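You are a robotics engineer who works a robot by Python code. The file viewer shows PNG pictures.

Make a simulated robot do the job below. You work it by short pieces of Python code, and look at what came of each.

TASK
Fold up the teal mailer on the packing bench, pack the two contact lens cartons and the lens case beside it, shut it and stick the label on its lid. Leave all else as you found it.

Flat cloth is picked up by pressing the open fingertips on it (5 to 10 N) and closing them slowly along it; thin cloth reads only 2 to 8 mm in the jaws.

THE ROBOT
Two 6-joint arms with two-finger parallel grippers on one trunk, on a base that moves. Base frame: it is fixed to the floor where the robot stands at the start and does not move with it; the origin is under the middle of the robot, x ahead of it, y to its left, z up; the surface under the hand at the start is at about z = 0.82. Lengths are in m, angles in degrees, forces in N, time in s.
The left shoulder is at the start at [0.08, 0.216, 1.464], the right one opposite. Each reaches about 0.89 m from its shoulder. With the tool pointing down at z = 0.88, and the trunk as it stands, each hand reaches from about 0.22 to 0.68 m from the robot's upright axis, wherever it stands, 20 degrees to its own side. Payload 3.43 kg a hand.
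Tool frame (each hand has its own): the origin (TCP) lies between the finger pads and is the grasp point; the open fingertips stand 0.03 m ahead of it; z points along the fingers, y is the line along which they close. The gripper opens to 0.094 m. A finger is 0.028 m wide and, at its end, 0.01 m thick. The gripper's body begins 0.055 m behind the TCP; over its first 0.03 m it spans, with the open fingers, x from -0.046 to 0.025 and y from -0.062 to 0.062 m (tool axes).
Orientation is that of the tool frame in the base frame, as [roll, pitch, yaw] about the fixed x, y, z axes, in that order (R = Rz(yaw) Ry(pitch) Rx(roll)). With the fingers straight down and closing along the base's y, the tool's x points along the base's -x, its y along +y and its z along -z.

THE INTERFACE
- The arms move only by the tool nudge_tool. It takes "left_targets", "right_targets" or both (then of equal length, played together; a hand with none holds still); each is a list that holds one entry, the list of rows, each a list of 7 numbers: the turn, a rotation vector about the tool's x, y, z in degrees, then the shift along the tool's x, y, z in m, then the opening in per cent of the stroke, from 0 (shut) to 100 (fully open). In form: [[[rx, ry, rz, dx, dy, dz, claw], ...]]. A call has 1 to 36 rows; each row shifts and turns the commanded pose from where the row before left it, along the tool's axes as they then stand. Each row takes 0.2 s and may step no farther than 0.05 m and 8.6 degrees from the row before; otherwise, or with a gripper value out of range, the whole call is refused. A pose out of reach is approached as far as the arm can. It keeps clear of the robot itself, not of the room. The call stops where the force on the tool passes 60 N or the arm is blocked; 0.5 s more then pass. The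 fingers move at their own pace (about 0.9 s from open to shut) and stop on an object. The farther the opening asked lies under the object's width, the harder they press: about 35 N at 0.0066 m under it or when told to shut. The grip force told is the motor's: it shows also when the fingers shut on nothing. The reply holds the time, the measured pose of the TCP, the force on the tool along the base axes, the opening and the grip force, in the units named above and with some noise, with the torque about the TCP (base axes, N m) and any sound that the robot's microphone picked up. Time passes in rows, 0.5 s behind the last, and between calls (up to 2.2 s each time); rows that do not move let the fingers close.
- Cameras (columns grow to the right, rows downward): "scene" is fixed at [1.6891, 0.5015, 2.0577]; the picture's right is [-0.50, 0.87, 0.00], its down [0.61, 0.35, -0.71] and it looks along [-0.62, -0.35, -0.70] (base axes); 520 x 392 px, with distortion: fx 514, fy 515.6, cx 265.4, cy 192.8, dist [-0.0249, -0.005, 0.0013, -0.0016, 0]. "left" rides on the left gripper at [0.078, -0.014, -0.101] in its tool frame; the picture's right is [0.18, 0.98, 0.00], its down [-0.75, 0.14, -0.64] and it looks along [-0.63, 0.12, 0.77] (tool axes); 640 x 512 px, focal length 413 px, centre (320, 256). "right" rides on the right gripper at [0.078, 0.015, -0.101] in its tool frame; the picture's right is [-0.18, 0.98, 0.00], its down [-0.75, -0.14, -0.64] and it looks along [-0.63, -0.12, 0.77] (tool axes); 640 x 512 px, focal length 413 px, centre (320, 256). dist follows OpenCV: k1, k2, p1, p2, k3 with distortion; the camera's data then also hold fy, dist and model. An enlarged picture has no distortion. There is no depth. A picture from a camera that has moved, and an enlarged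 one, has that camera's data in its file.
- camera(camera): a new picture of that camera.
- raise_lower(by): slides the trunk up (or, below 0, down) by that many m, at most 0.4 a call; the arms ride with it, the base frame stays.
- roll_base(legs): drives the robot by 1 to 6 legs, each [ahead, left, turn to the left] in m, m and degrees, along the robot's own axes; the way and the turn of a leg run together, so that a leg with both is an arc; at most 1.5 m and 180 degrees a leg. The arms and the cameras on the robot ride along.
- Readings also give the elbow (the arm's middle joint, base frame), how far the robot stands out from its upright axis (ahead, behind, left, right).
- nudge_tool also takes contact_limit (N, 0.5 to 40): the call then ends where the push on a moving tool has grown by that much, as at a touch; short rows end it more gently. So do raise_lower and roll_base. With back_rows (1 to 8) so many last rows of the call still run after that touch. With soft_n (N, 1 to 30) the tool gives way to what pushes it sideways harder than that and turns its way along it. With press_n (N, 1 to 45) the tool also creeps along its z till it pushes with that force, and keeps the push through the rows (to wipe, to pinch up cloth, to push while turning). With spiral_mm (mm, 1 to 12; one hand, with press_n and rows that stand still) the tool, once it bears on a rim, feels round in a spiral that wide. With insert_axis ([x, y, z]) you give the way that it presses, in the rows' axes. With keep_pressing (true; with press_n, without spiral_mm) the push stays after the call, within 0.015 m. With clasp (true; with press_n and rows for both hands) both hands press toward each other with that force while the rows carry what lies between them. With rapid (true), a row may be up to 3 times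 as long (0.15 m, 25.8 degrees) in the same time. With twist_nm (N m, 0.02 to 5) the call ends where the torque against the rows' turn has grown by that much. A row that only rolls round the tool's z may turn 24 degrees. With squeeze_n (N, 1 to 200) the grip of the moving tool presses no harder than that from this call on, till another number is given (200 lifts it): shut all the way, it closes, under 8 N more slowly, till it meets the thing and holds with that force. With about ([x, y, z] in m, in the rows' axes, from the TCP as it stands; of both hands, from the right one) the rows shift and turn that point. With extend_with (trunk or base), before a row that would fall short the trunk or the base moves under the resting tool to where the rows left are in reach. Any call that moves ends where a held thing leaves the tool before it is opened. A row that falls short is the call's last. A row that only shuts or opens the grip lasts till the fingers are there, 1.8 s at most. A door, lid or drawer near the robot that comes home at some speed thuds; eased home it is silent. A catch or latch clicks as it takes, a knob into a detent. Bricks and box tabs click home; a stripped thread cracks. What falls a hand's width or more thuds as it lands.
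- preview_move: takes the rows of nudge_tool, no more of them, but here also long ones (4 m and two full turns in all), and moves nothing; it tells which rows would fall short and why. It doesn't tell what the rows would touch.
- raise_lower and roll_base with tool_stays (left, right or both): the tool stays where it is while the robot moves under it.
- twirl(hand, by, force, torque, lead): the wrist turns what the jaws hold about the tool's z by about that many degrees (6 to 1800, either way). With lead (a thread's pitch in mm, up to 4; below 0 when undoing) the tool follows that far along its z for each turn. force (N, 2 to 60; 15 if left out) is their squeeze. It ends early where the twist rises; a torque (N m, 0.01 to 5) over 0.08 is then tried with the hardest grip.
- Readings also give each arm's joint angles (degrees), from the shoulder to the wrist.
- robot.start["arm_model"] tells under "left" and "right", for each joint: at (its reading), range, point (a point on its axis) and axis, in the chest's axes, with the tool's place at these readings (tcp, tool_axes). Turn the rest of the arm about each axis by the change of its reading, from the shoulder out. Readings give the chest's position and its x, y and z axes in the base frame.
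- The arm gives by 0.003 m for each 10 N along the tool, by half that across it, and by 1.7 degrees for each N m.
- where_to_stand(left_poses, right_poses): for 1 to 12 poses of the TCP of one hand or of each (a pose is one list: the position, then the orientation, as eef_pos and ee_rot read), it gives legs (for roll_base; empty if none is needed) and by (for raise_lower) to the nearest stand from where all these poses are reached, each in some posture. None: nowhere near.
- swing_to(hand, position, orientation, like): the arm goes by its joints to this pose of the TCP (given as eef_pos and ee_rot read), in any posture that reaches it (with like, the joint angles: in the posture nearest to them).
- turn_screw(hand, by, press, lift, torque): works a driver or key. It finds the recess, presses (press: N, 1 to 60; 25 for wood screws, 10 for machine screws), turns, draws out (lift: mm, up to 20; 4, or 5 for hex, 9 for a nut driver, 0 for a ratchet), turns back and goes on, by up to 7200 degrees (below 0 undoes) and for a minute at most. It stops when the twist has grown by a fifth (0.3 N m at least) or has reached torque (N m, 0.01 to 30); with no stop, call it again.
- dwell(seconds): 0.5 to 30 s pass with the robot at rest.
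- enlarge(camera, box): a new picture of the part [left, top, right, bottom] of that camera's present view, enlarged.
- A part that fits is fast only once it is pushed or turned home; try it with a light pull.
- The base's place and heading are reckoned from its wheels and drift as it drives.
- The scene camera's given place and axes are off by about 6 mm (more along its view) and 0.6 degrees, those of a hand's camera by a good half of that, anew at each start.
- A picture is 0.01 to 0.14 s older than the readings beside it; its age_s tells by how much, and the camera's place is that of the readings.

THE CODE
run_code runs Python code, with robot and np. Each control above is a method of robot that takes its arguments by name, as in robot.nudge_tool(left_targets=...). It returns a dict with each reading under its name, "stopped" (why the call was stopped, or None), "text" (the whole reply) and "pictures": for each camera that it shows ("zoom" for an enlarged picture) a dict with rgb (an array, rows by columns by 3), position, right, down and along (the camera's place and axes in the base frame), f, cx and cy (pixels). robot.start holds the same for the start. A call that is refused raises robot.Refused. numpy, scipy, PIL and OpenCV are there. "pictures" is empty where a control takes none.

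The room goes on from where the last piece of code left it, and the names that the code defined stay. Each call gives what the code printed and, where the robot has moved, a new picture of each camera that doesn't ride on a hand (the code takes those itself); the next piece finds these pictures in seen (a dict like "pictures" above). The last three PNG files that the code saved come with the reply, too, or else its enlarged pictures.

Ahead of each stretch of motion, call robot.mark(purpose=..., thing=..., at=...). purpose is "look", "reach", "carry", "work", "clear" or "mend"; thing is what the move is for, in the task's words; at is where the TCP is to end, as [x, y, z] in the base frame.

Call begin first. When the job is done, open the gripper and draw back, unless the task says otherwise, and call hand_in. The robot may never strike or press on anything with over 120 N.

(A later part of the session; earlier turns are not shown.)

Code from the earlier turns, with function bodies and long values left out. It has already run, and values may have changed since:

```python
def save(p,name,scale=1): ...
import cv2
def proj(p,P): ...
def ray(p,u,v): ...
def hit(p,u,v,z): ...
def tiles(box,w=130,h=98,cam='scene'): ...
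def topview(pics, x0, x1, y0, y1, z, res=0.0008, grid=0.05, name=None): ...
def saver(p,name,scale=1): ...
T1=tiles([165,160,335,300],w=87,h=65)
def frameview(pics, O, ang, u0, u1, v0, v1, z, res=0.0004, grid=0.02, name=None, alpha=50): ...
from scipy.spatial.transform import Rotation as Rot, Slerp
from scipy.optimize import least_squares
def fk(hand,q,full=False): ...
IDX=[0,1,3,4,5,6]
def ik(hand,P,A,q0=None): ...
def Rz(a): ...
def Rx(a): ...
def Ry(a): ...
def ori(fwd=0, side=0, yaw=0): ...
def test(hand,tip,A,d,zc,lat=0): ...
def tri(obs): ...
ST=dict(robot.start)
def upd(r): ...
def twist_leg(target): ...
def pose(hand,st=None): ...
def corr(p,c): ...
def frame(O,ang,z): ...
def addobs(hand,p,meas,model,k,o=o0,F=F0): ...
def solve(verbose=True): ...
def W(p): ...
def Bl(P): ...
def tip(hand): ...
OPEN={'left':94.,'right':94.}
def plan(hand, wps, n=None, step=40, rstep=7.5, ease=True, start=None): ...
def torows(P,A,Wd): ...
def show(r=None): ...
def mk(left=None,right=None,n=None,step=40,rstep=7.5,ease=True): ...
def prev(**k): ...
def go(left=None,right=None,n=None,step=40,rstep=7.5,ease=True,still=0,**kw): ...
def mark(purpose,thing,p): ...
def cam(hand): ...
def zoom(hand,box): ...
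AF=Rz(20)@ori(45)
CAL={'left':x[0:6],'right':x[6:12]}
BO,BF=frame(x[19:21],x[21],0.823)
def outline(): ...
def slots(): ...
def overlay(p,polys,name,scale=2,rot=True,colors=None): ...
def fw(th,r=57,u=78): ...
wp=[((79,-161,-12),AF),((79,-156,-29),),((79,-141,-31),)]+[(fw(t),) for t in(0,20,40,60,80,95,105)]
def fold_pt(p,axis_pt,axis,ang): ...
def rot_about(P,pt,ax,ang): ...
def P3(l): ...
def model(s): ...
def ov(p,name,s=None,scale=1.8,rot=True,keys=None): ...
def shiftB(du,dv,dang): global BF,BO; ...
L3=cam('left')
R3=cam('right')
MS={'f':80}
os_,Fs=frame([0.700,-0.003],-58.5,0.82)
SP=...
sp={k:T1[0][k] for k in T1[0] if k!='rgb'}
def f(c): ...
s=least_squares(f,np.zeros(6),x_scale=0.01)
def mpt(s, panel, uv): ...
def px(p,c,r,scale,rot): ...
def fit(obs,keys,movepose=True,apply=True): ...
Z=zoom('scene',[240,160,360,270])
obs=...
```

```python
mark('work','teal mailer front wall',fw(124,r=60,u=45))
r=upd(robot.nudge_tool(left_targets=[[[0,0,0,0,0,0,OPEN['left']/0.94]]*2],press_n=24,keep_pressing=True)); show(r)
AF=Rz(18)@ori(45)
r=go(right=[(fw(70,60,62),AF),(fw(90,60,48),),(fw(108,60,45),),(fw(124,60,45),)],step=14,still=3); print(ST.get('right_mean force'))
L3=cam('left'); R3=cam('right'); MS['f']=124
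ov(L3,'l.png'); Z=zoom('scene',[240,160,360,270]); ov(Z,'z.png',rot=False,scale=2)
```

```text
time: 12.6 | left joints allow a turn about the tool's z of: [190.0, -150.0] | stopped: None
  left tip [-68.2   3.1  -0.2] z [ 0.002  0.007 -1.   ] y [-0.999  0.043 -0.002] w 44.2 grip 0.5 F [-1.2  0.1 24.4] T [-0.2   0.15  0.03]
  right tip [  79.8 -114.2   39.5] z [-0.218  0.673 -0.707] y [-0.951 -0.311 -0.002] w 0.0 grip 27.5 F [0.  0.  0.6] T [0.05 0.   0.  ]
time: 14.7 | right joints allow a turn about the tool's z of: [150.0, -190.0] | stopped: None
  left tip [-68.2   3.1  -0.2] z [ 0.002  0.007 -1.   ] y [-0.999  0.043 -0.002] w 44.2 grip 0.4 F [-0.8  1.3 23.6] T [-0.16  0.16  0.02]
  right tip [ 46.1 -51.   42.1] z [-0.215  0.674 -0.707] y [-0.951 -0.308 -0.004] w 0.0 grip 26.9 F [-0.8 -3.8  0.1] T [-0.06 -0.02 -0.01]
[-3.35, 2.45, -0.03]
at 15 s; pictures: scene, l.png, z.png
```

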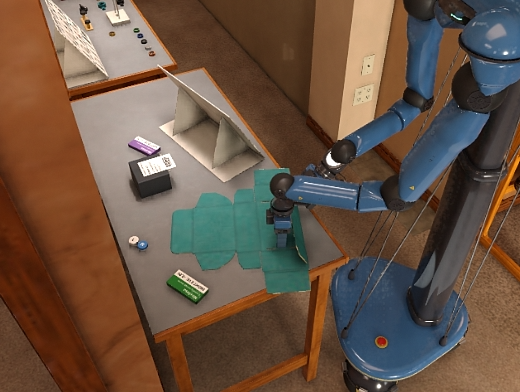

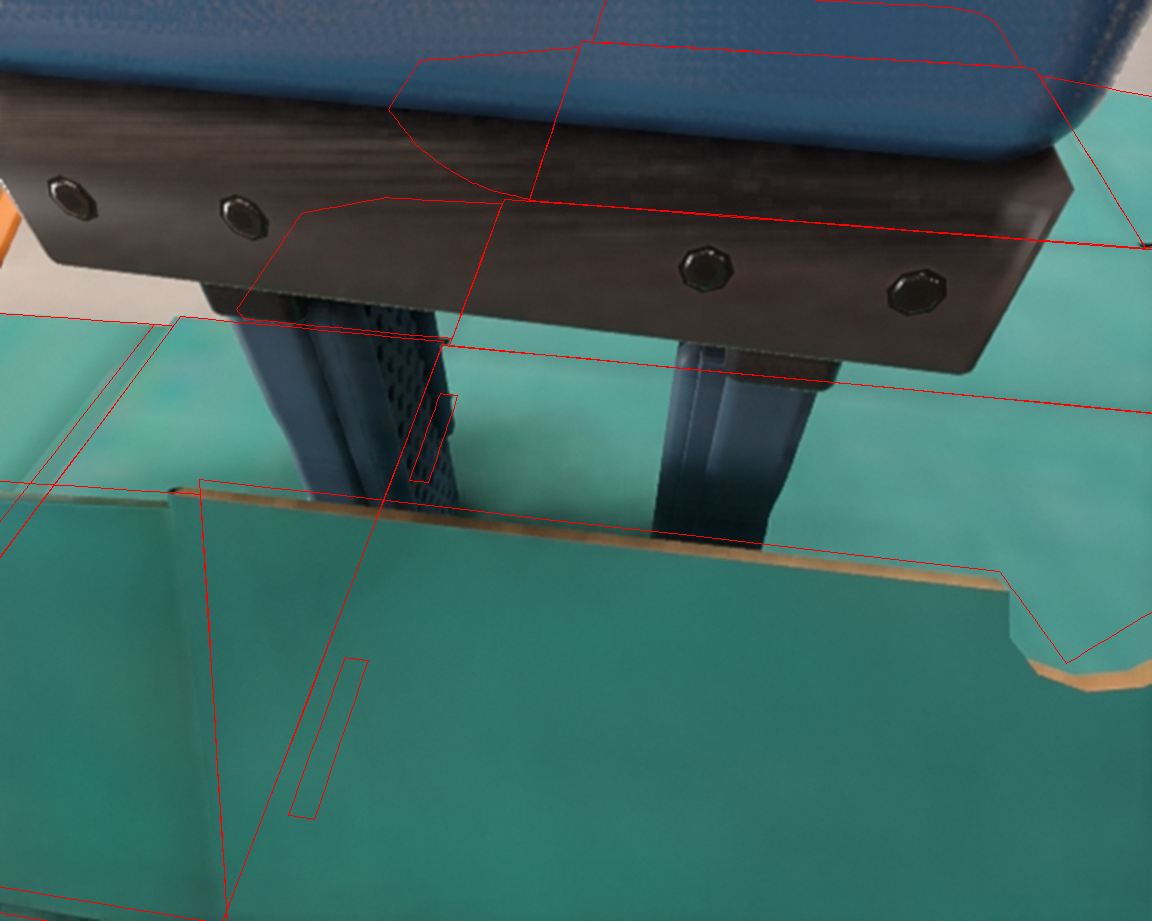

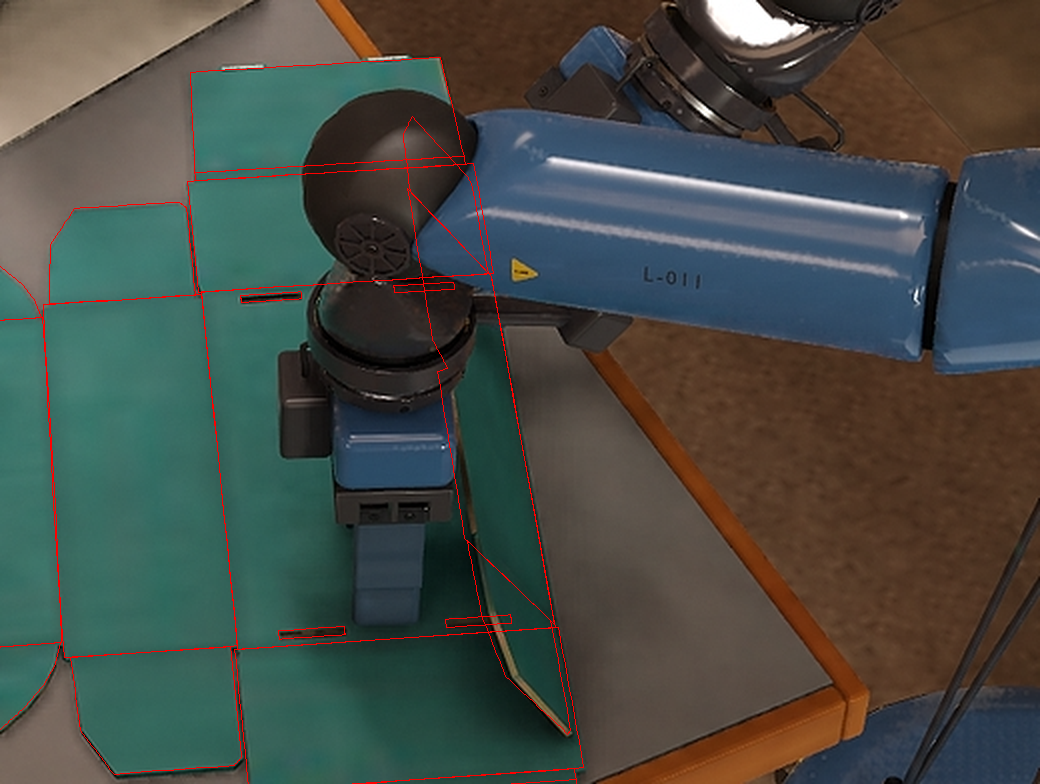

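```python
def chest(): return np.array(ST['chest position']),np.array(ST['chest axes']).T
def reach(hand,p,A,dz=0,q0=None):
    c,C=chest(); c=c+[0,0,dz]; P=W(np.array(p,float)-30*A[:,2])
    q,e=ik(hand,C.T@(P-c),C.T@BF@A,q0); pts=fk(hand,q,True)[2]
    return '%s e%.0f elbow %s wrist %s'%(np.round(q[IDX]).astype(int),e,np.round(Bl(c+C@pts[3])).astype(int),np.round(Bl(c+C@pts[5])).astype(int))
print('robot in blank frame',Bl(chest()[0]), BF.T@chest()[1][:,0])
def earA(beta,g=15):
    g=np.radians(g); z=np.array([np.cos(g),-np.sin(g),0]); x=np.array([np.sin(g),np.cos(g),0]); return Rx(beta)@np.stack([x,np.cross(z,x),z],1)
def earP(beta,zc=0,e=50,u=-97): return np.array([u,69,zc])+Rx(beta)@np.array([0,e,-1.1])
piv=np.array([40,-69,0.])
def turned(p,A,yaw,sh=(0,0,0)): return Rz(yaw)@(np.array(p)-piv)+piv+sh,Rz(yaw)@A
for dz in(-0.08,-0.12):
    print('dz',dz)
    for sd in(30,50):
        A=Rx(5)@ori(0,-sd,90); print(' R pinch',sd,reach('right',(40,-72,40),A,dz))
        print(' R lifted',reach('right',*turned((40,-86,120),Rx(20)@A,20),dz))
    for beta,zc,yaw in[(-10,70,20),(30,50,15),(60,20,8),(90,10,0),(125,8,0),(85,0,0)]:
        print(' L',beta,reach('left',*turned(earP(beta,zc),earA(beta),yaw),dz,q0=[20,20,0,50,60,-80,-60]))
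    print(' holder',reach('right',(55,0,0),ori(),dz))
```

```text
robot in blank frame [  -6.43549545 -481.48353046  641.        ] [0.03362521 0.99942721 0.0023    ]
dz -0.08
 R pinch 30 [-12  -5 109  29 -94 -77] e0 elbow [ 211 -402  197] wrist [158 -90 243]
 R lifted [  -7   -9  125   36  -98 -101] e0 elbow [ 213 -426  197] wrist [ 186 -126  304]
 R pinch 50 [  0  -5 101  50 -91 -91] e0 elbow [ 212 -405  197] wrist [220 -85 190]
 R lifted [   3   -4  111   57 -104 -110] e0 elbow [ 213 -396  197] wrist [237 -83 257]
 L -10 [  23   15   61   82  -99 -172] e67 elbow [-267 -271  222] wrist [-376    9  113]
 L 30 [  17   11   87   68  -96 -172] e150 elbow [-247 -291  213] wrist [-331   17  222]
 L 60 [ 17  27  44  73 -99  98] e0 elbow [-271 -204  255] wrist [-348   73  115]
 L 90 [ 15  24  49  72 -98  71] e0 elbow [-259 -217  246] wrist [-324   70  121]
 L 125 [ 17  13  62  77 -92  38] e0 elbow [-249 -282  216] wrist [-324    6   99]
 L 85 [ 14  28  41  71 -97  71] e0 elbow [-263 -197  259] wrist [-324   80  110]
 holder [ -23   13   87    0 -100   21] e0 elbow [ 169 -298  217] wrist [ 55   0 235]
dz -0.12
 R pinch 30 [ -12   -3  115   29 -100  -73] e0 elbow [ 209 -393  157] wrist [158 -90 243]
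 R lifted [  -7   -6  130   37 -105  -96] e0 elbow [ 212 -408  157] wrist [ 186 -126  304]
 R pinch 50 [  0  -5 108  50 -96 -85] e0 elbow [ 212 -403  157] wrist [220 -85 190]
 R lifted [   2   -2  117   58 -108 -103] e0 elbow [ 213 -386  158] wrist [237 -83 257]
 L -10 [  23   16   64   85 -102 -172] e46 elbow [-269 -268  184] wrist [-380   18   92]
 L 30 [  18   13   89   72 -100 -172] e131 elbow [-252 -283  176] wrist [-341   22  206]
 L 60 [  17   23   57   74 -102  108] e0 elbow [-266 -224  203] wrist [-347   73  115]
 L 90 [  15   21   62   73 -100   80] e0 elbow [-256 -233  197] wrist [-324   70  121]
 L 125 [ 17  10  73  77 -94  46] e0 elbow [-245 -295  172] wrist [-324    6   99]
 L 85 [  14   24   56   72 -100   81] e0 elbow [-258 -218  205] wrist [-324   80  110]
 holder [ -23   14   93    0 -107   21] e0 elbow [ 168 -294  179] wrist [ 55   0 235]
at 15 s; pictures: none, as the robot has not moved
```

```python
AP=Rx(5)@ori(0,-40,90)
for hh,tl in[(40,35),(50,30)]:
    p=np.array([0,-69,hh])+Rx(tl)@(np.array([40,-72,42])-[0,-69,0])
    print(reach('right',*turned(p,Rx(tl)@AP,20),-0.08))
for beta in(0,5,15,30): print(' L',beta,reach('left',*turned(earP(beta,66),earA(beta),20),-0.08,q0=[20,20,0,50,70,-95,140]))
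pre=np.array([40,-72,42])-62*AP[:,2]
Rw=[((48,-78,58),AF,0),((62,-92,85),Rz(45)@ori(40),20),(pre,AP,40)]
t=robot.preview_move(**mk(right=Rw,step=25))['text']; print(t,pre)
if 'short' not in t:
    mark('reach','teal mailer front wall',pre)
    go(right=Rw,step=25)
    MS['f']=85; L3=cam('left'); R3=cam('right'); ov(R3,'r.png'); Z=zoom('scene',[240,160,360,270]); ov(Z,'z.png',rot=False,scale=2)
```

```text
[   2  -16  114   52  -84 -128] e0 elbow [ 207 -470  202] wrist [ 231 -151  211]
[   1  -13  115   50  -89 -121] e0 elbow [ 209 -454  200] wrist [ 225 -136  232]
 L 0 [  23   32   23   81 -103  144] e0 elbow [-301 -184  276] wrist [-387   40   65]
 L 5 [  23   29   32   81 -103  145] e0 elbow [-294 -202  261] wrist [-387   40   75]
 L 15 [  23   24   44   80 -103  142] e0 elbow [-285 -225  246] wrist [-386   37   94]
 L 30 [  23   19   58   79 -102  135] e0 elbow [-274 -253  230] wrist [-382   27  120]
every row is in reach [ 79.8528318  -76.13944069  89.31402359]
time: 18.8 | right joints allow a turn about the tool's z of: [260.0, -80.0] | stopped: None
  left tip [-68.2   3.1  -0.2] z [ 0.002  0.007 -1.   ] y [-0.999  0.043 -0.002] w 44.2 grip 0.1 F [-1.2 -1.1 24.5] T [-0.18  0.13  0.01]
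  right tip [ 78.6 -73.4  87.5] z [-0.643  0.069 -0.763] y [-0.001 -0.996 -0.09 ] w 40.3 grip 0.1 F [-0.2 -0.8 -0.1] T [-0.01 -0.   -0.01]
at 19 s; pictures: scene, r.png, z.png
```

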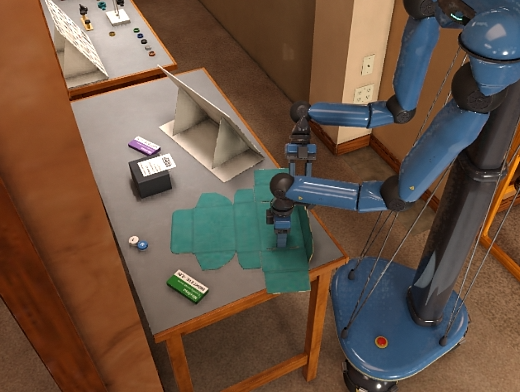

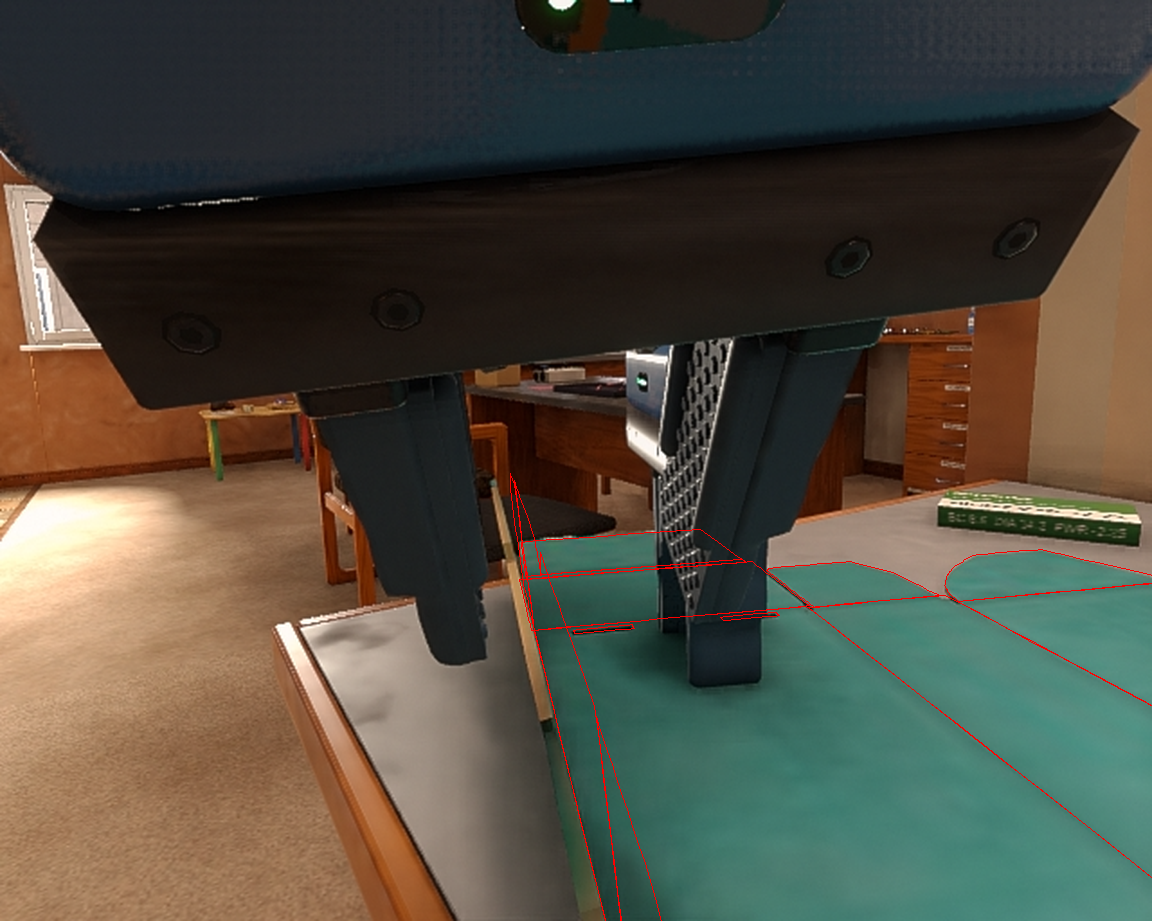

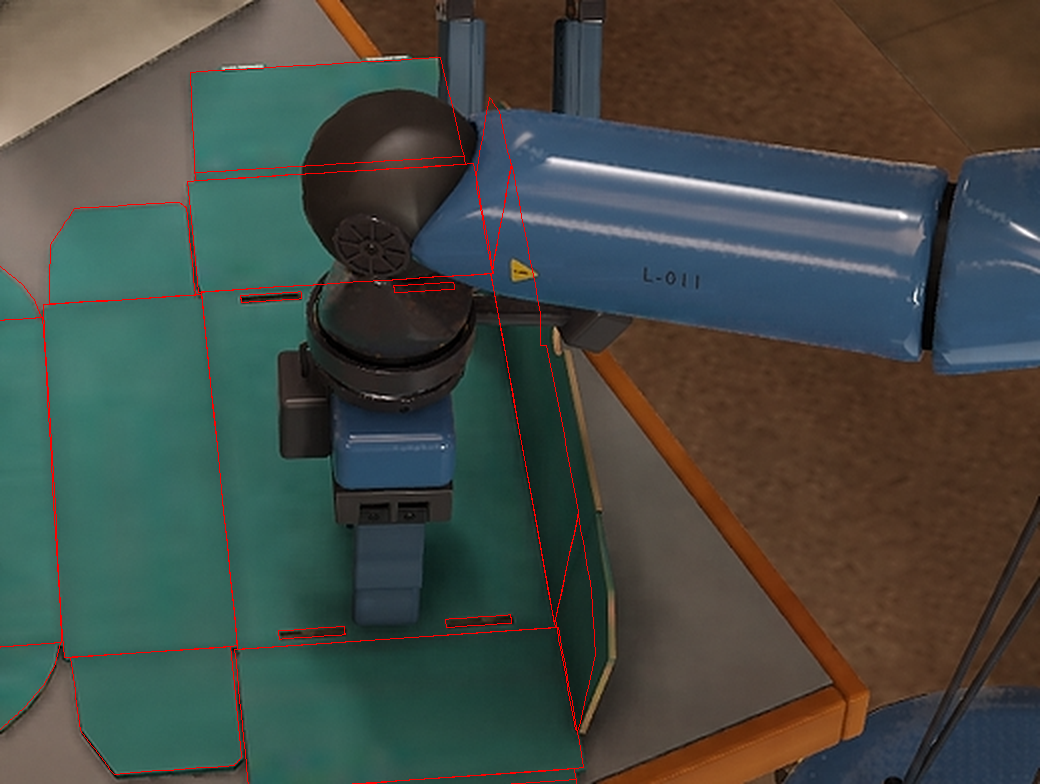

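```python
obs=[(Z,px(Z,271,298,2,0),'base',(102,36.4)),(Z,px(Z,313,633,2,0),'base',(-102,36.4)),(Z,px(Z,481,622,2,0),'base',(-102,-36.4)),(Z,px(Z,190,73,2,0),'ir',(263.3,63.4)),
(Z,px(Z,595,511,2,0),'f',(-106.3,-143)),(Z,px(Z,608,658,2,0),'efl',(-170.2,-126)),(R3,px(R3,552,718,1.8,1),'f',(106.3,-143))]
fit(obs[:-1],['f'],movepose=False)
AP=Rx(90-MS['f'])@ori(0,-40,90); PP=mpt(MS,'f',(40,-69-42,-1.1)); print(PP)
def jori(hand,q): return BF.T@chest()[1]@fk(hand,q)[1]
qa=np.array(ST['left_joint angles']); qb=np.array([23,29,0,32,81,-103,145.])
Lw=[((-72,3,45),ori(),44),((-130,10,110),jori('left',qa+0.2*(qb-qa)),50),((-215,25,135),jori('left',qa+0.55*(qb-qa)),55)]
Rw=[(PP-25*AP[:,2],AP,40),(PP,AP,25)]
t=robot.preview_move(**mk(left=Lw,right=Rw))['text']; print(t)
if 'short' not in t:
    mark('reach','teal mailer front wall',PP)
    go(left=Lw,right=Rw)
    r=upd(robot.nudge_tool(right_targets=[[[0,0,0,0,0,0,0]]])); OPEN['right']=0; show(r)
    r=upd(robot.raise_lower(by=-0.08,tool_stays='both')); show(r); print(ST['chest position'])
    Z=zoom('scene',[230,150,370,290]); ov(Z,'z.png',rot=False,scale=2)
```

```text
shift [-0. -0.  0.] {'f': np.float64(79.6)} res mm [ 0.1 -0.4 -0.5 -0.1 -1.  -0.3  0.1 -0.4 -0.   0.2  0.1 -0.9]
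[ 40.         -77.63229986  41.11804226]
left hand would fall short: row 10, 11, 12, 13 (row 10: joint 5 at its end (1 is at the shoulder); short by 0.006 m and 3.0 degrees; no clear posture reaches the last pose from here; it does with the base 0.0 m ahead and 0.1 to the left; it does with the tool turned by [-7.0, -9.0, 10.0] degrees about the base axes; with extend_with the robot looks for a place from which the rows are in reach)
at 19 s; pictures: scene
```

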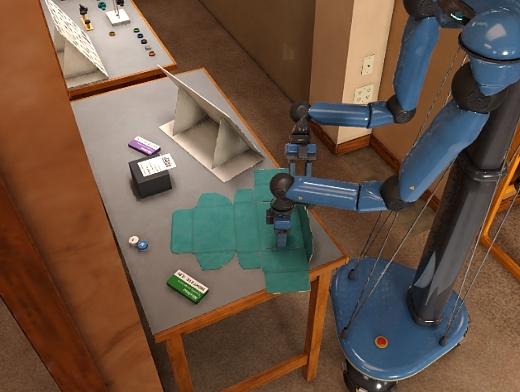

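```python
def ok(**k):
    t=robot.preview_move(**mk(**k))['text']; print(t); return 'short' not in t
Lw=[((-72,3,45),ori(),44),((-130,10,100),Rx(10)@jori('left',qa+0.2*(qb-qa)),50),((-215,25,120),Rx(25)@jori('left',qa+0.55*(qb-qa)),55)]
for w in Lw: print(reach('left',w[0],w[1],-0.08,q0=[0,10,0,80,30,-90,60]))
if ok(left=Lw,right=Rw):
    mark('reach','teal mailer front wall',PP)
    go(left=Lw,right=Rw)
    r=upd(robot.nudge_tool(right_targets=[[[0,0,0,0,0,0,0]]])); OPEN['right']=0; show(r)
    r=upd(robot.raise_lower(by=-0.08,tool_stays='both')); show(r); print(ST['chest position'])
    Z=zoom('scene',[230,150,370,290]); ov(Z,'z.png',rot=False,scale=2)
```

```text
[ -18   12   97    0 -109   20] e0 elbow [-181 -290  214] wrist [-72   3 280]
[  -3   11  106   16 -115   43] e6 elbow [-211 -287  213] wrist [-187   12  324]
[  23   14   93   48 -115   83] e5 elbow [-266 -276  220] wrist [-380   16  283]
every row is in reach
time: 22.7 | left joints allow a turn about the tool's z of: [240.0, -100.0] | right joints allow a turn about the tool's z of: [260.0, -70.0] | stopped: None
  left tip [-216.7   22.3  108.3] z [ 0.71   0.023 -0.704] y [-0.049 -0.995 -0.081] w 54.4 grip 0.1 F [-0.2 -0.5 -0.2] T [0. 0. 0.]
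  right tip [ 39.6 -75.2  40.5] z [-0.645  0.13  -0.753] y [ 0.003 -0.985 -0.173] w 29.0 grip 0.1 F [0.6 0.2 0.5] T [-0.02  0.01  0.01]
time: 24.0 | right joints allow a turn about the tool's z of: [260.0, -70.0] | stopped: None
  left tip [-216.6   22.3  108.2] z [ 0.71   0.023 -0.704] y [-0.049 -0.995 -0.081] w 54.4 grip 0.1 F [ 0.3 -0.3  0.3] T [ 0.01 -0.01  0.03]
  right tip [ 41.3 -76.3  40.4] z [-0.643  0.13  -0.754] y [ 0.003 -0.985 -0.173] w 6.8 grip 35.3 F [ 0.2  0.3 -0.5] T [-0.02 -0.07  0.03]
time: 25.6 | left hand out of reach, approached as far as the arm can: row 1 | stopped: None
  left tip [-215.2   23.1  108.8] z [ 0.71   0.023 -0.704] y [-0.049 -0.995 -0.081] w 54.4 grip 0.1 F [ 0.3  0.1 -0.5] T [-0.02  0.02 -0.02]
  right tip [ 41.6 -76.4  40.9] z [-0.643  0.131 -0.754] y [ 0.001 -0.985 -0.173] w 6.8 grip 34.6 F [ 0.2 -0.4  0.4] T [ 0.05 -0.06  0.02]
[0.4441, 0.3955, 1.3969]
at 26 s; pictures: scene, z.png
```

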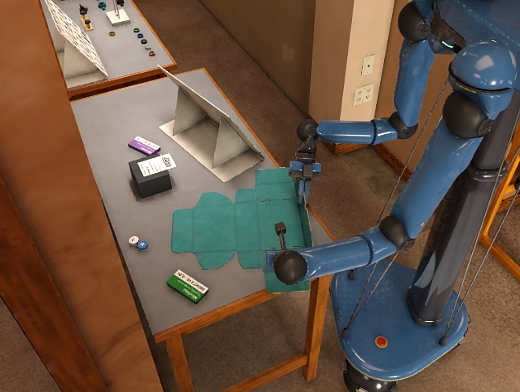

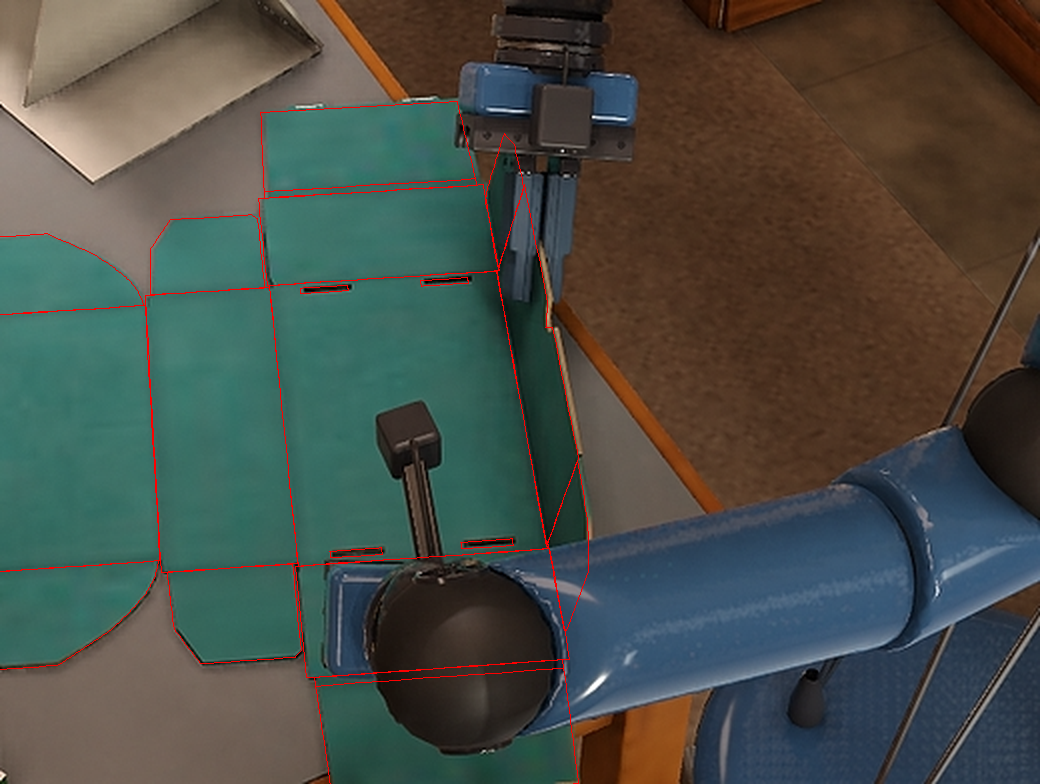

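```python
def handboxes(hand,w):
    cy=-14.5 if hand=='left' else 14.5; B=[]
    for s in(-1,1):
        B.append(('finger',(0,s*(w/2+5),21),(14,5,9))); B.append(('finger',(0,s*(w/2+8),-21.5),(14,8,33.5)))
    B+=[('body',(0,0,-84),(26,62,29)),('box',(-35,0,-80),(11,18,22)),('cam',(86,cy*1.1,-111),(20,18,20)),('arm',(55,cy*.7,-125),(25,10,10)),('wrist',(0,0,-175),(43,43,70))]
    return B
def boxpts(c,h,k=3):
    g=np.stack(np.meshgrid(*[np.linspace(-1,1,k)]*3),-1).reshape(-1,3); return np.array(c)+g*np.array(h)
def handpts(hand,p,A,w,k=4): return np.vstack([boxpts(c,h,k) for _,c,h in handboxes(hand,w)])@A.T+(np.array(p)-30*A[:,2])
def dist(hand,p,A,w,pts,skip=()):
    L=(pts-(np.array(p)-30*A[:,2]))@A; out={}
    for n,c,h in handboxes(hand,w):
        if n in skip: continue
        q=np.abs(L-c)-h; d=np.linalg.norm(np.maximum(q,0),axis=1)+np.minimum(q.max(1),0); out[n]=min(out.get(n,1e9),d.min())
    n=min(out,key=out.get); return round(out[n]),n
def panelpts(s,keys=None,ds=5):
    M=model(s); M0=model({}); out={}
    for k in M:
        if k.startswith('slot') or (keys and k not in keys): continue
        f=M0[k][:,:2]; g=np.stack(np.meshgrid(np.arange(f[:,0].min(),f[:,0].max(),ds),np.arange(f[:,1].min(),f[:,1].max(),ds)),-1).reshape(-1,2)
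        g=g[[cv2.pointPolygonTest(f.astype(np.float32),(float(a),float(b)),False)>=0 for a,b in g]]
        g=np.vstack([g]+[np.linspace(a,b,max(2,int(np.linalg.norm(b-a)/ds)+1)) for a,b in zip(f[:-1],f[1:])])
        o=mpt(s,k,(0,0)); e1=mpt(s,k,(1,0))-o; e2=mpt(s,k,(0,1))-o; out[k]=o+g[:,:1]*e1+g[:,1:]*e2
    return out
p0,A0=tip('right'); hinge=np.array([0,-69,0.])
def lifted(h,tl,yaw): return turned(hinge+[0,0,h]+Rx(tl)@(p0-hinge),Rx(tl)@A0,yaw)
Rw=[lifted(8,14,0),lifted(25,28,5),lifted(42,35,20)]
wait=turned(earP(5,70)-100*earA(5)[:,2],earA(5),20); print(wait[0])
Lw=[((-262,40,125),Rx(15)@jori('left',qa+0.8*(qb-qa)),55),(wait[0]+[-12,0,12],wait[1],55)]
rows,P,A=plan('left',Lw,n=14); pts=np.vstack(list(panelpts(MS).values()))
for i in range(len(P)):
    t=i/(len(P)-1); Q=(Rz(20*max(0,(t-.45)/.55))@((hinge+[0,0,42*t]+(Rx(13*t)@(pts-hinge).T).T)-piv).T).T+piv
    print(np.round(P[i]),dist('left',P[i],A[i],55,Q),round(handpts('left',P[i],A[i],55)[:,2].min()))
ok(left=Lw,right=Rw,n=14)
```

```text
[-252.59117619   51.90862878   75.51772958]
[-215.   23.  109.] (94, 'finger') 96
[-220.   24.  112.] (97, 'finger') 101
[-230.   27.  117.] (93, 'finger') 103
[-239.   30.  121.] (87, 'finger') 103
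[-247.   32.  123.] (80, 'finger') 101
[-254.   35.  124.] (72, 'finger') 98
[-259.   37.  125.] (65, 'finger') 95
[-261.   39.  125.] (57, 'finger') 92
[-262.   41.  125.] (51, 'finger') 89
[-263.   43.  122.] (48, 'finger') 80
[-264.   45.  117.] (47, 'finger') 68
[-264.   47.  110.] (50, 'finger') 56
[-264.   49.  102.] (55, 'finger') 43
[-265.   51.   93.] (50, 'finger') 31
[-265.   52.   88.] (49, 'finger') 25
left hand would fall short: row 2, 3, 4, 5, 6, 8 (row 2: joint 5 at its end (1 is at the shoulder); short by 0.014 m and 8.0 degrees; the last pose is in reach with the trunk moved by -0.3 m; with extend_with the robot looks for a place from which the rows are in reach)
at 26 s; pictures: scene
```

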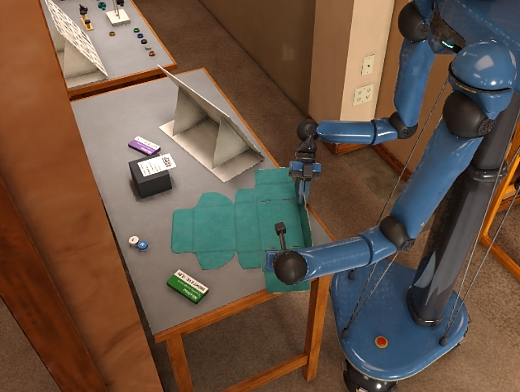

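```python
YW=30
Rw=[lifted(8,14,0),lifted(25,28,7),lifted(42,35,YW)]
wait=turned(earP(5,70)-92*earA(5)[:,2],earA(5),YW); print(wait[0],reach('left',*wait,q0=[20,20,0,50,70,-95,140]))
print(reach('right',*Rw[-1]))
qa=np.array(ST['left_joint angles']); print(qa)
c,C=chest(); qb=ik('left',C.T@(W(wait[0]-30*wait[1][:,2])-c),C.T@BF@wait[1],[20,20,0,50,70,-95,140])[0]
def jpose(hand,q):
    c,C=chest(); P,A=fk(hand,q); A=BF.T@C@A; return Bl(c+C@P)+30*A[:,2],A
Lw=[]
for t in(0.33,0.66):
    q=qa+t*(qb-qa); q[5]+=5; Lw.append(jpose('left',q)+(55,)); print(np.round(Lw[-1][0]))
Lw.append(wait+(55,))
rows,P,A=plan('left',Lw,n=14)
for i in range(len(P)):
    t=i/(len(P)-1); Q=(Rz(YW*max(0,(t-.4)/.6))@((hinge+[0,0,42*t]+(Rx(13*t)@(pts-hinge).T).T)-piv).T).T+piv
    print(np.round(P[i]),dist('left',P[i],A[i],55,Q),round(handpts('left',P[i],A[i],55)[:,2].min()))
ok(left=Lw,right=Rw,n=14)
```

```text
[-261.41815476    1.34120632   75.33726905] [  41   19   47   79 -111  149] e0 elbow [-315 -274  243] wrist [-488  -60   81]
[   6  -12  106   57  -91 -143] e0 elbow [ 206 -444  212] wrist [ 251 -128  199]
[  23.8   14.     0.    90.4   47.  -114.4   79.9]
[-229.   33.   85.]
[-244.   25.   73.]
[-215.   23.  109.] (94, 'finger') 96
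[-217.   25.  105.] (90, 'finger') 94
[-220.   29.   99.] (76, 'finger') 86
[-223.   31.   93.] (61, 'finger') 77
[-227.   33.   88.] (47, 'finger') 68
[-230.   33.   84.] (34, 'finger') 60
[-234.   32.   80.] (21, 'finger') 52
[-237.   31.   77.] (14, 'finger') 45
[-240.   28.   74.] (15, 'finger') 40
[-244.   26.   73.] (26, 'finger') 36
[-248.   22.   73.] (37, 'finger') 28
[-251.   17.   73.] (40, 'finger') 22
[-255.   12.   73.] (39, 'finger') 17
[-259.    5.   75.] (33, 'finger') 14
[-261.    1.   75.] (26, 'finger') 13
every row is in reach
at 26 s; pictures: scene
```

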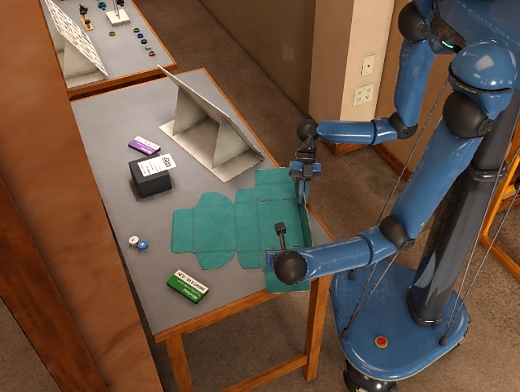

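```python
mark('carry','teal mailer',lifted(25,25,0)[0])
go(right=[lifted(8,12,0),lifted(25,25,0)],step=15,rstep=5)
Z=zoom('scene',[160,140,340,300]); save(Z,'z.png',2); R3=cam('right'); saver(R3,'r.png',1.6)
```

```text
time: 27.0 | right joints allow a turn about the tool's z of: [280.0, -60.0] | stopped: None
  left tip [-215.2   22.6  108.4] z [ 0.71   0.022 -0.704] y [-0.05  -0.995 -0.081] w 54.4 grip 0.0 F [0.4 0.6 0.2] T [-0.02  0.03  0.  ]
  right tip [ 41.2 -93.7  60.8] z [-0.642  0.439 -0.628] y [ 0.001 -0.819 -0.574] w 6.8 grip 35.3 F [ 0.3 -0.3 -0.8] T [-0.07 -0.03  0.03]
at 27 s; pictures: scene, z.png, r.png
```

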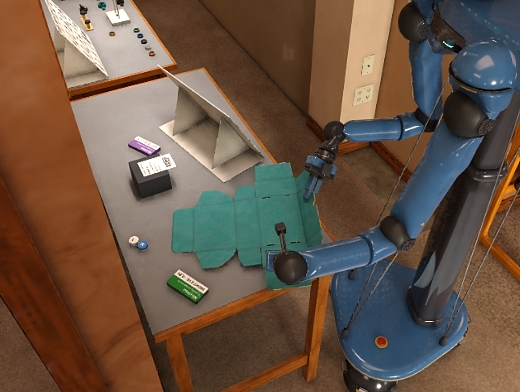

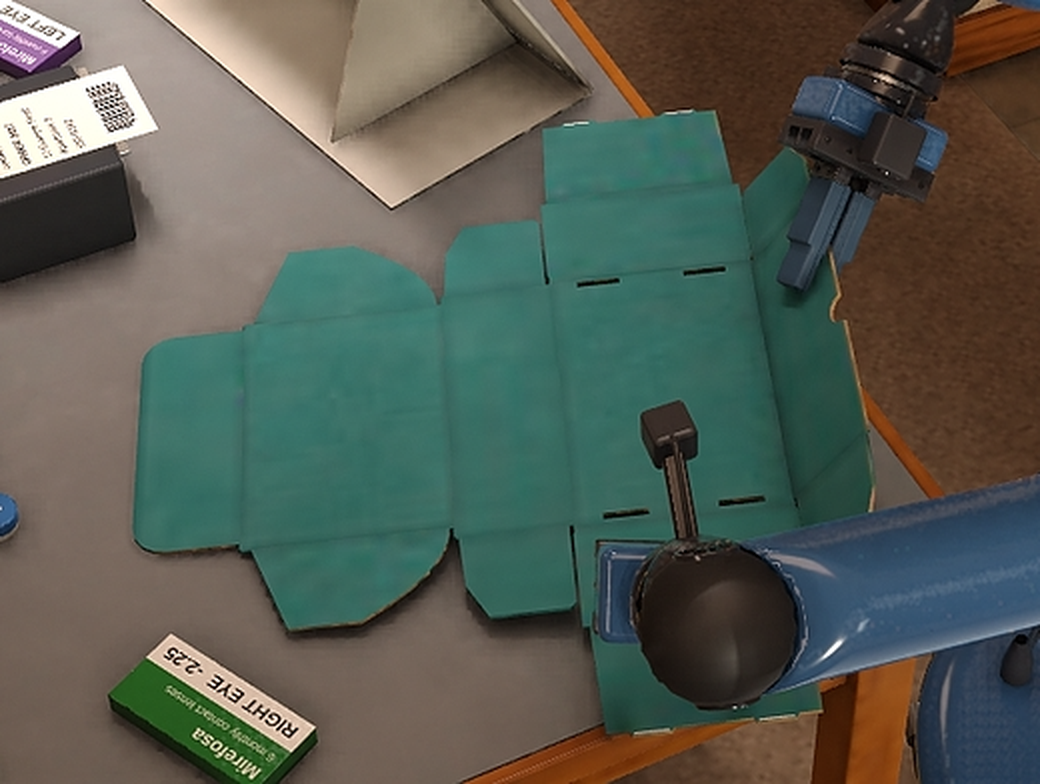

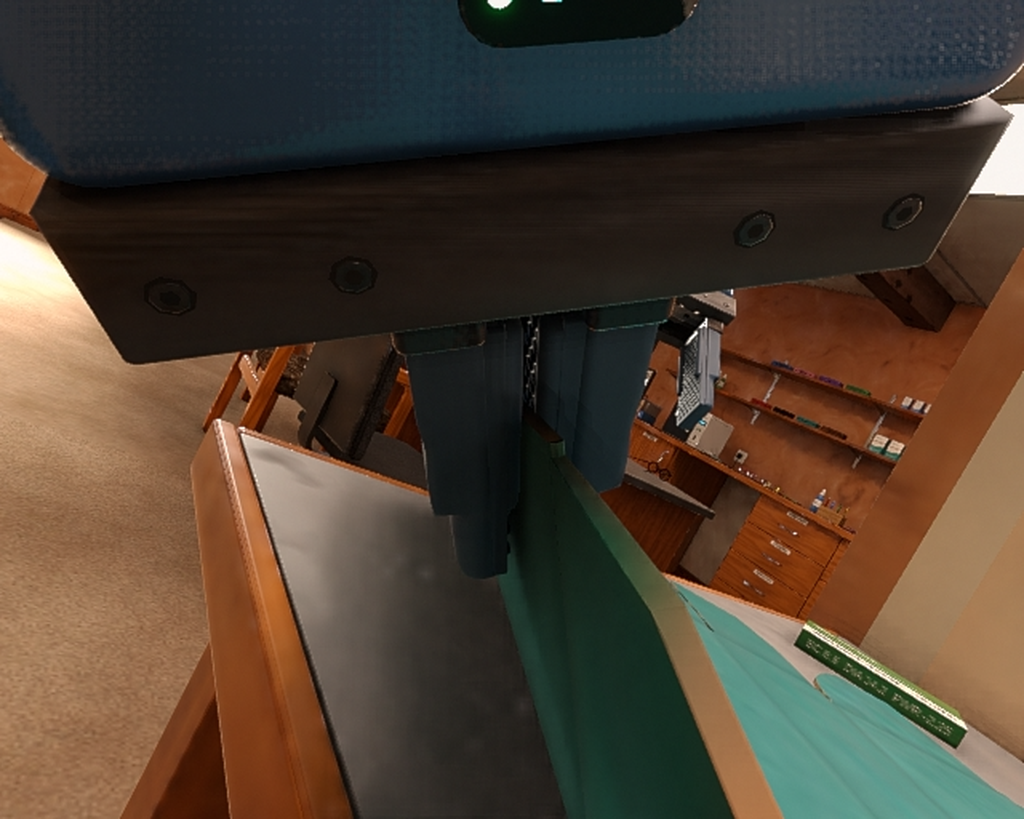

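```python
def TX(s,P):
    g=lambda k:s.get(k,0); R=Rz(g('yaw'))@Rx(g('pitch'))@Ry(g('roll'))
    return (np.asarray(P,float)-[0,-69,0])@R.T+[g('du'),g('dv')-69,g('dz')]
def fit6(obs,keys,prior={},extra=None):
    def f(x):
        s=dict(MS); s.update(dict(zip(keys,x))); res=[]
        for p,q,panel,uv in obs:
            P=W(TX(s,mpt(s,panel,uv))); d=(P-p['position'])@p['along']
            res+=list((proj(p,P)-q)*d/p['f']*1000)
        for k,(v,sg) in prior.items(): res.append((s[k]-v)/sg)
        if extra: res+=list(extra(s))
        return np.array(res)
    s=least_squares(f,np.array([MS.get(k,0) for k in keys],float)); MS.update(dict(zip(keys,s.x)))
    print({k:round(float(v),1) for k,v in zip(keys,s.x)},'res',np.round(s.fun,1))
def ov(p,name,s=None,scale=1.8,rot=True,keys=None):
    s=MS if s is None else s; m=model(s); return overlay(p,[TX(s,v) for k,v in m.items() if keys is None or k in keys],name,scale,rot)
zo=lambda c,r,pan,uv,P=None,sc=2:((P or Z),px((P or Z),c,r,sc,0),pan,uv)
obs=[zo(598,283,'base',(102,36.4)),zo(704,270,'base',(102,-36.4)),zo(626,514,'base',(-102,36.4)),zo(741,499,'base',(-102,-36.4)),zo(542,128,'ir',(263.3,63.4)),zo(717,111,'ir',(263.3,-63.4)),
zo(289,252,'wr',(164.5,248)),zo(289,627,'wl',(-164.5,248)),zo(490,615,'ebl',(-170.2,126)),zo(464,226,'ebr',(170.2,126)),zo(243,325,'lid',(97.5,279)),zo(239,549,'lid',(-97.5,279)),zo(138,450,'flap',(-10,347)),zo(845,321,'f',(-10,-143))]
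fit6(obs[:-2]+obs[-1:],['du','dv','dz','pitch','roll','yaw','b','lid','f'],prior={'dz':(25,1),'dv':(0,1.5),'du':(0,1.5)})
ov(Z,'z.png',rot=False,scale=2); print(TX(MS,mpt(MS,'flap',(0,347))),TX(MS,mpt(MS,'ebl',(-140,119))))
```

```text
{'du': 0.3, 'dv': -2.2, 'dz': 25.1, 'pitch': -3.4, 'roll': -0.0, 'yaw': -0.2, 'b': 0.0, 'lid': -0.6, 'f': 50.5} res [ 0.  -0.7  0.   0.7 -0.3 -0.8  0.1  1.   0.4  0.7 -1.   0.3  0.4 -0.9
 -0.5  1.5 -0.8 -0.  -0.8  0.1  0.7 -0.4  0.1 -0.2  0.5 -1.2  0.1 -1.5
  0.2]
[  1.56261722 343.89852295  -1.84164216] [-139.1307703   116.86894837   13.85364883]
at 27 s; pictures: z.png
```

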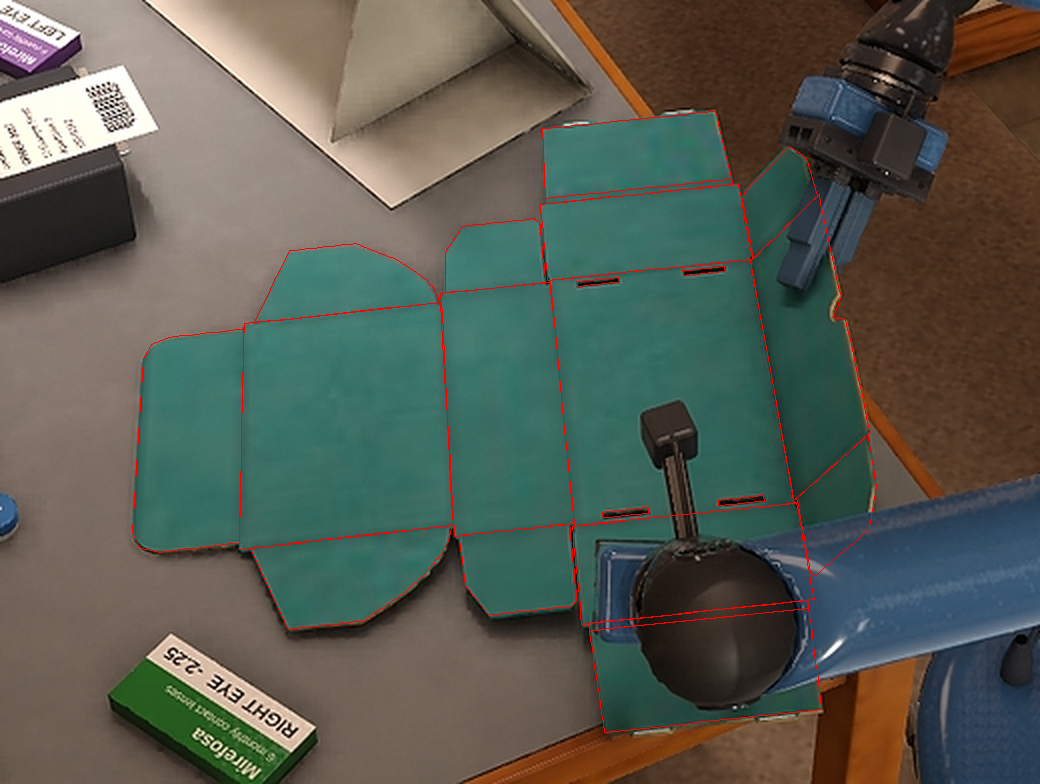

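```python
for i in range(4):
    q=robot.camera(camera='scene'); print({k:v for k,v in q.items() if k in('time','right_wrist_force','right_ft_torque','right_eef_pos')}, list(q.keys())[:8])
r=upd(robot.dwell(seconds=3)); print(r['text'])
```

```text
{} ['stopped', 'text', 'taken', 'pictures']
{} ['stopped', 'text', 'taken', 'pictures']
{} ['stopped', 'text', 'taken', 'pictures']
{} ['stopped', 'text', 'taken', 'pictures']
time: 30.0
left_eef_pos: [0.9179, 0.1125, 0.9533]
left_ee_rot: [-173.5, -44.9, -153.1]
left_wrist_force: [0.6, -1.0, 0.0]
left_mean force: [0.12, -0.13, -0.12]
left_ft_torque: [0.02, -0.01, 0.04]
left_width: 0.0544
left_finger_force: 0.1
left_joint angles: [23.8, 14.0, 0.0, 90.4, 47.0, -114.3, 79.8]
left_elbow: [0.7726, 0.3763, 1.0519]
right_eef_pos: [0.5969, 0.0511, 0.8997]
right_ee_rot: [-137.6, 31.7, -119.9]
right_wrist_force: [0.1, 0.0, 1.0]
right_mean force: [0.06, 0.16, -0.59]
right_ft_torque: [0.04, 0.07, 0.0]
right_width: 0.0068
right_finger_force: 34.4
right_joint angles: [-7.3, -23.6, 0.0, 116.7, 42.5, -62.5, -107.5]
right_elbow: [0.2344, 0.2961, 1.0519]
trunk travel left (down, up): [-0.726, 0.114]
robot x, y, heading: [0.4421, 0.3938, -57.3]
stands out: [0.539, 0.374, 0.452, 0.357]
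chest position: [0.444, 0.3955, 1.3969]
chest axes: [[0.5378, -0.8431, -0.0002], [0.8431, 0.5378, 0.0], [0.0001, -0.0001, 1.0]]
at 30 s; pictures: scene
```

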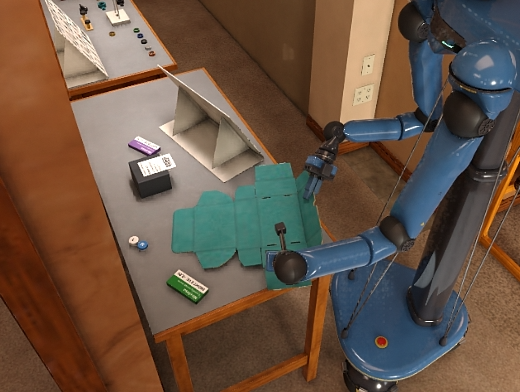

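```python
BO0,BF0=BO.copy(),BF.copy()
def state(h,pull,yaw,f):
    s=dict(MS); s.update(pitch=-np.degrees(np.arcsin(h/416)),roll=0,yaw=yaw,dz=h,b=0,lid=0,f=f)
    c=Rz(yaw)@[0,-69,0]+[0,-pull,0]; s['du']=c[0]; s['dv']=c[1]+69; return s
def panelframe(s,k,uv):
    o=TX(s,mpt(s,k,uv)); e1=TX(s,mpt(s,k,(uv[0]+1,uv[1])))-o; e2=TX(s,mpt(s,k,(uv[0],uv[1]+1)))-o
    return o,np.stack([e1,e2,np.cross(e1,e2)],1)
def grab(hand,s,k,uv):
    o,E=panelframe(s,k,uv); p,A=tip(hand); return (k,uv,E.T@(p-o),E.T@A)
def held(g,s):
    o,E=panelframe(s,g[0],g[1]); return o+E@g[2],E@g[3]
G=grab('right',MS,'f',(40,-111))
path=[state(42,50,3,62),state(56,82,13,70),state(62,92,25,73)]
Rw=[held(G,s) for s in path]; sF=path[-1]
for w in Rw: print(np.round(w[0]),reach('right',*w))
GL=('b',(-97,119),np.array([0,0,-1.1]),earA(0))
pe,Ae=held(GL,sF); wait=(pe-97*Ae[:,2],Ae); print(pe,wait[0],reach('left',*wait,q0=[20,20,0,50,70,-95,140]))
c,C=chest(); qb=ik('left',C.T@(W(wait[0]-30*wait[1][:,2])-c),C.T@BF@wait[1],[20,20,0,50,70,-95,140])[0]
Lw=[]
for t in(0.33,0.66):
    q=qa+t*(qb-qa); q[5]+=6; p,A=jpose('left',q); Lw.append((p+[0,0,12],A,45)); print(np.round(Lw[-1][0]))
Lw.append(wait+(40,))
N=16; rows,P,A=plan('left',Lw,n=N); rr,PR,AR=plan('right',Rw,n=N)
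def allpts(s,keys=None): return TX(s,np.vstack(list(panelpts(s,keys).values())))
for i in range(0,len(P)):
    v=PR[i][1]; vs=[tip('right')[0][1]]+[w[0][1] for w in Rw]
    k=np.interp(i/N,[0,.3,.62,1],[0,1,2,3]); s=state(np.interp(k,range(4),[25,42,56,62]),np.interp(k,range(4),[2,50,82,92]),np.interp(k,range(4),[0,3,13,25]),65)
    hp=handpts('left',P[i],A[i],45); on=hp[hp@[-0.925,-0.379,0]<205]
    print(np.round(P[i]),dist('left',P[i],A[i],45,allpts(s)),round(on[:,2].min()) if len(on) else None)
ok(left=Lw,right=Rw,n=N)
ov(zoom('scene',[150,140,390,330]),'z.png',s=sF,rot=False,scale=2)
```

```text
[  47. -132.   79.] [ -5 -22 123  41 -82 -97] e0 elbow [ 216 -507  224] wrist [ 201 -188  247]
[  59. -148.   96.] [  -1  -15  122   43 -103  -96] e0 elbow [ 211 -462  214] wrist [ 214 -148  272]
[  70. -142.  102.] [  -1   -7  116   44 -115 -101] e3 elbow [ 211 -413  210] wrist [ 216 -101  279]
[-137.24677324  -27.19489854   32.89305469] [-232.6546262   -44.29289387   29.15137744] [  40   23   27   72 -113  145] e0 elbow [-328 -256  254] wrist [-464  -86   20]
[-229.   26.   71.]
[-233.   -0.   39.]
[-216.   23.  109.] (75, 'finger') 101
[-218.   24.  105.] (70, 'finger') 95
[-221.   25.   96.] (62, 'finger') 84
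[-224.   25.   88.] (53, 'finger') 72
[-226.   26.   80.] (47, 'finger') 61
[-228.   26.   73.] (41, 'finger') 57
[-230.   25.   66.] (37, 'finger') 47
[-231.   21.   58.] (37, 'finger') 43
[-232.   16.   51.] (38, 'finger') 38
[-233.    9.   45.] (42, 'finger') 70
[-233.    2.   40.] (43, 'finger') None
[-233.   -5.   37.] (40, 'finger') None
[-233.  -12.   34.] (38, 'finger') None
[-233.  -21.   32.] (36, 'finger') None
[-233.  -30.   30.] (35, 'finger') None
[-233.  -39.   29.] (34, 'finger') None
[-233.  -44.   29.] (33, 'finger') None
every row is in reach
at 30 s; pictures: scene, z.png
```

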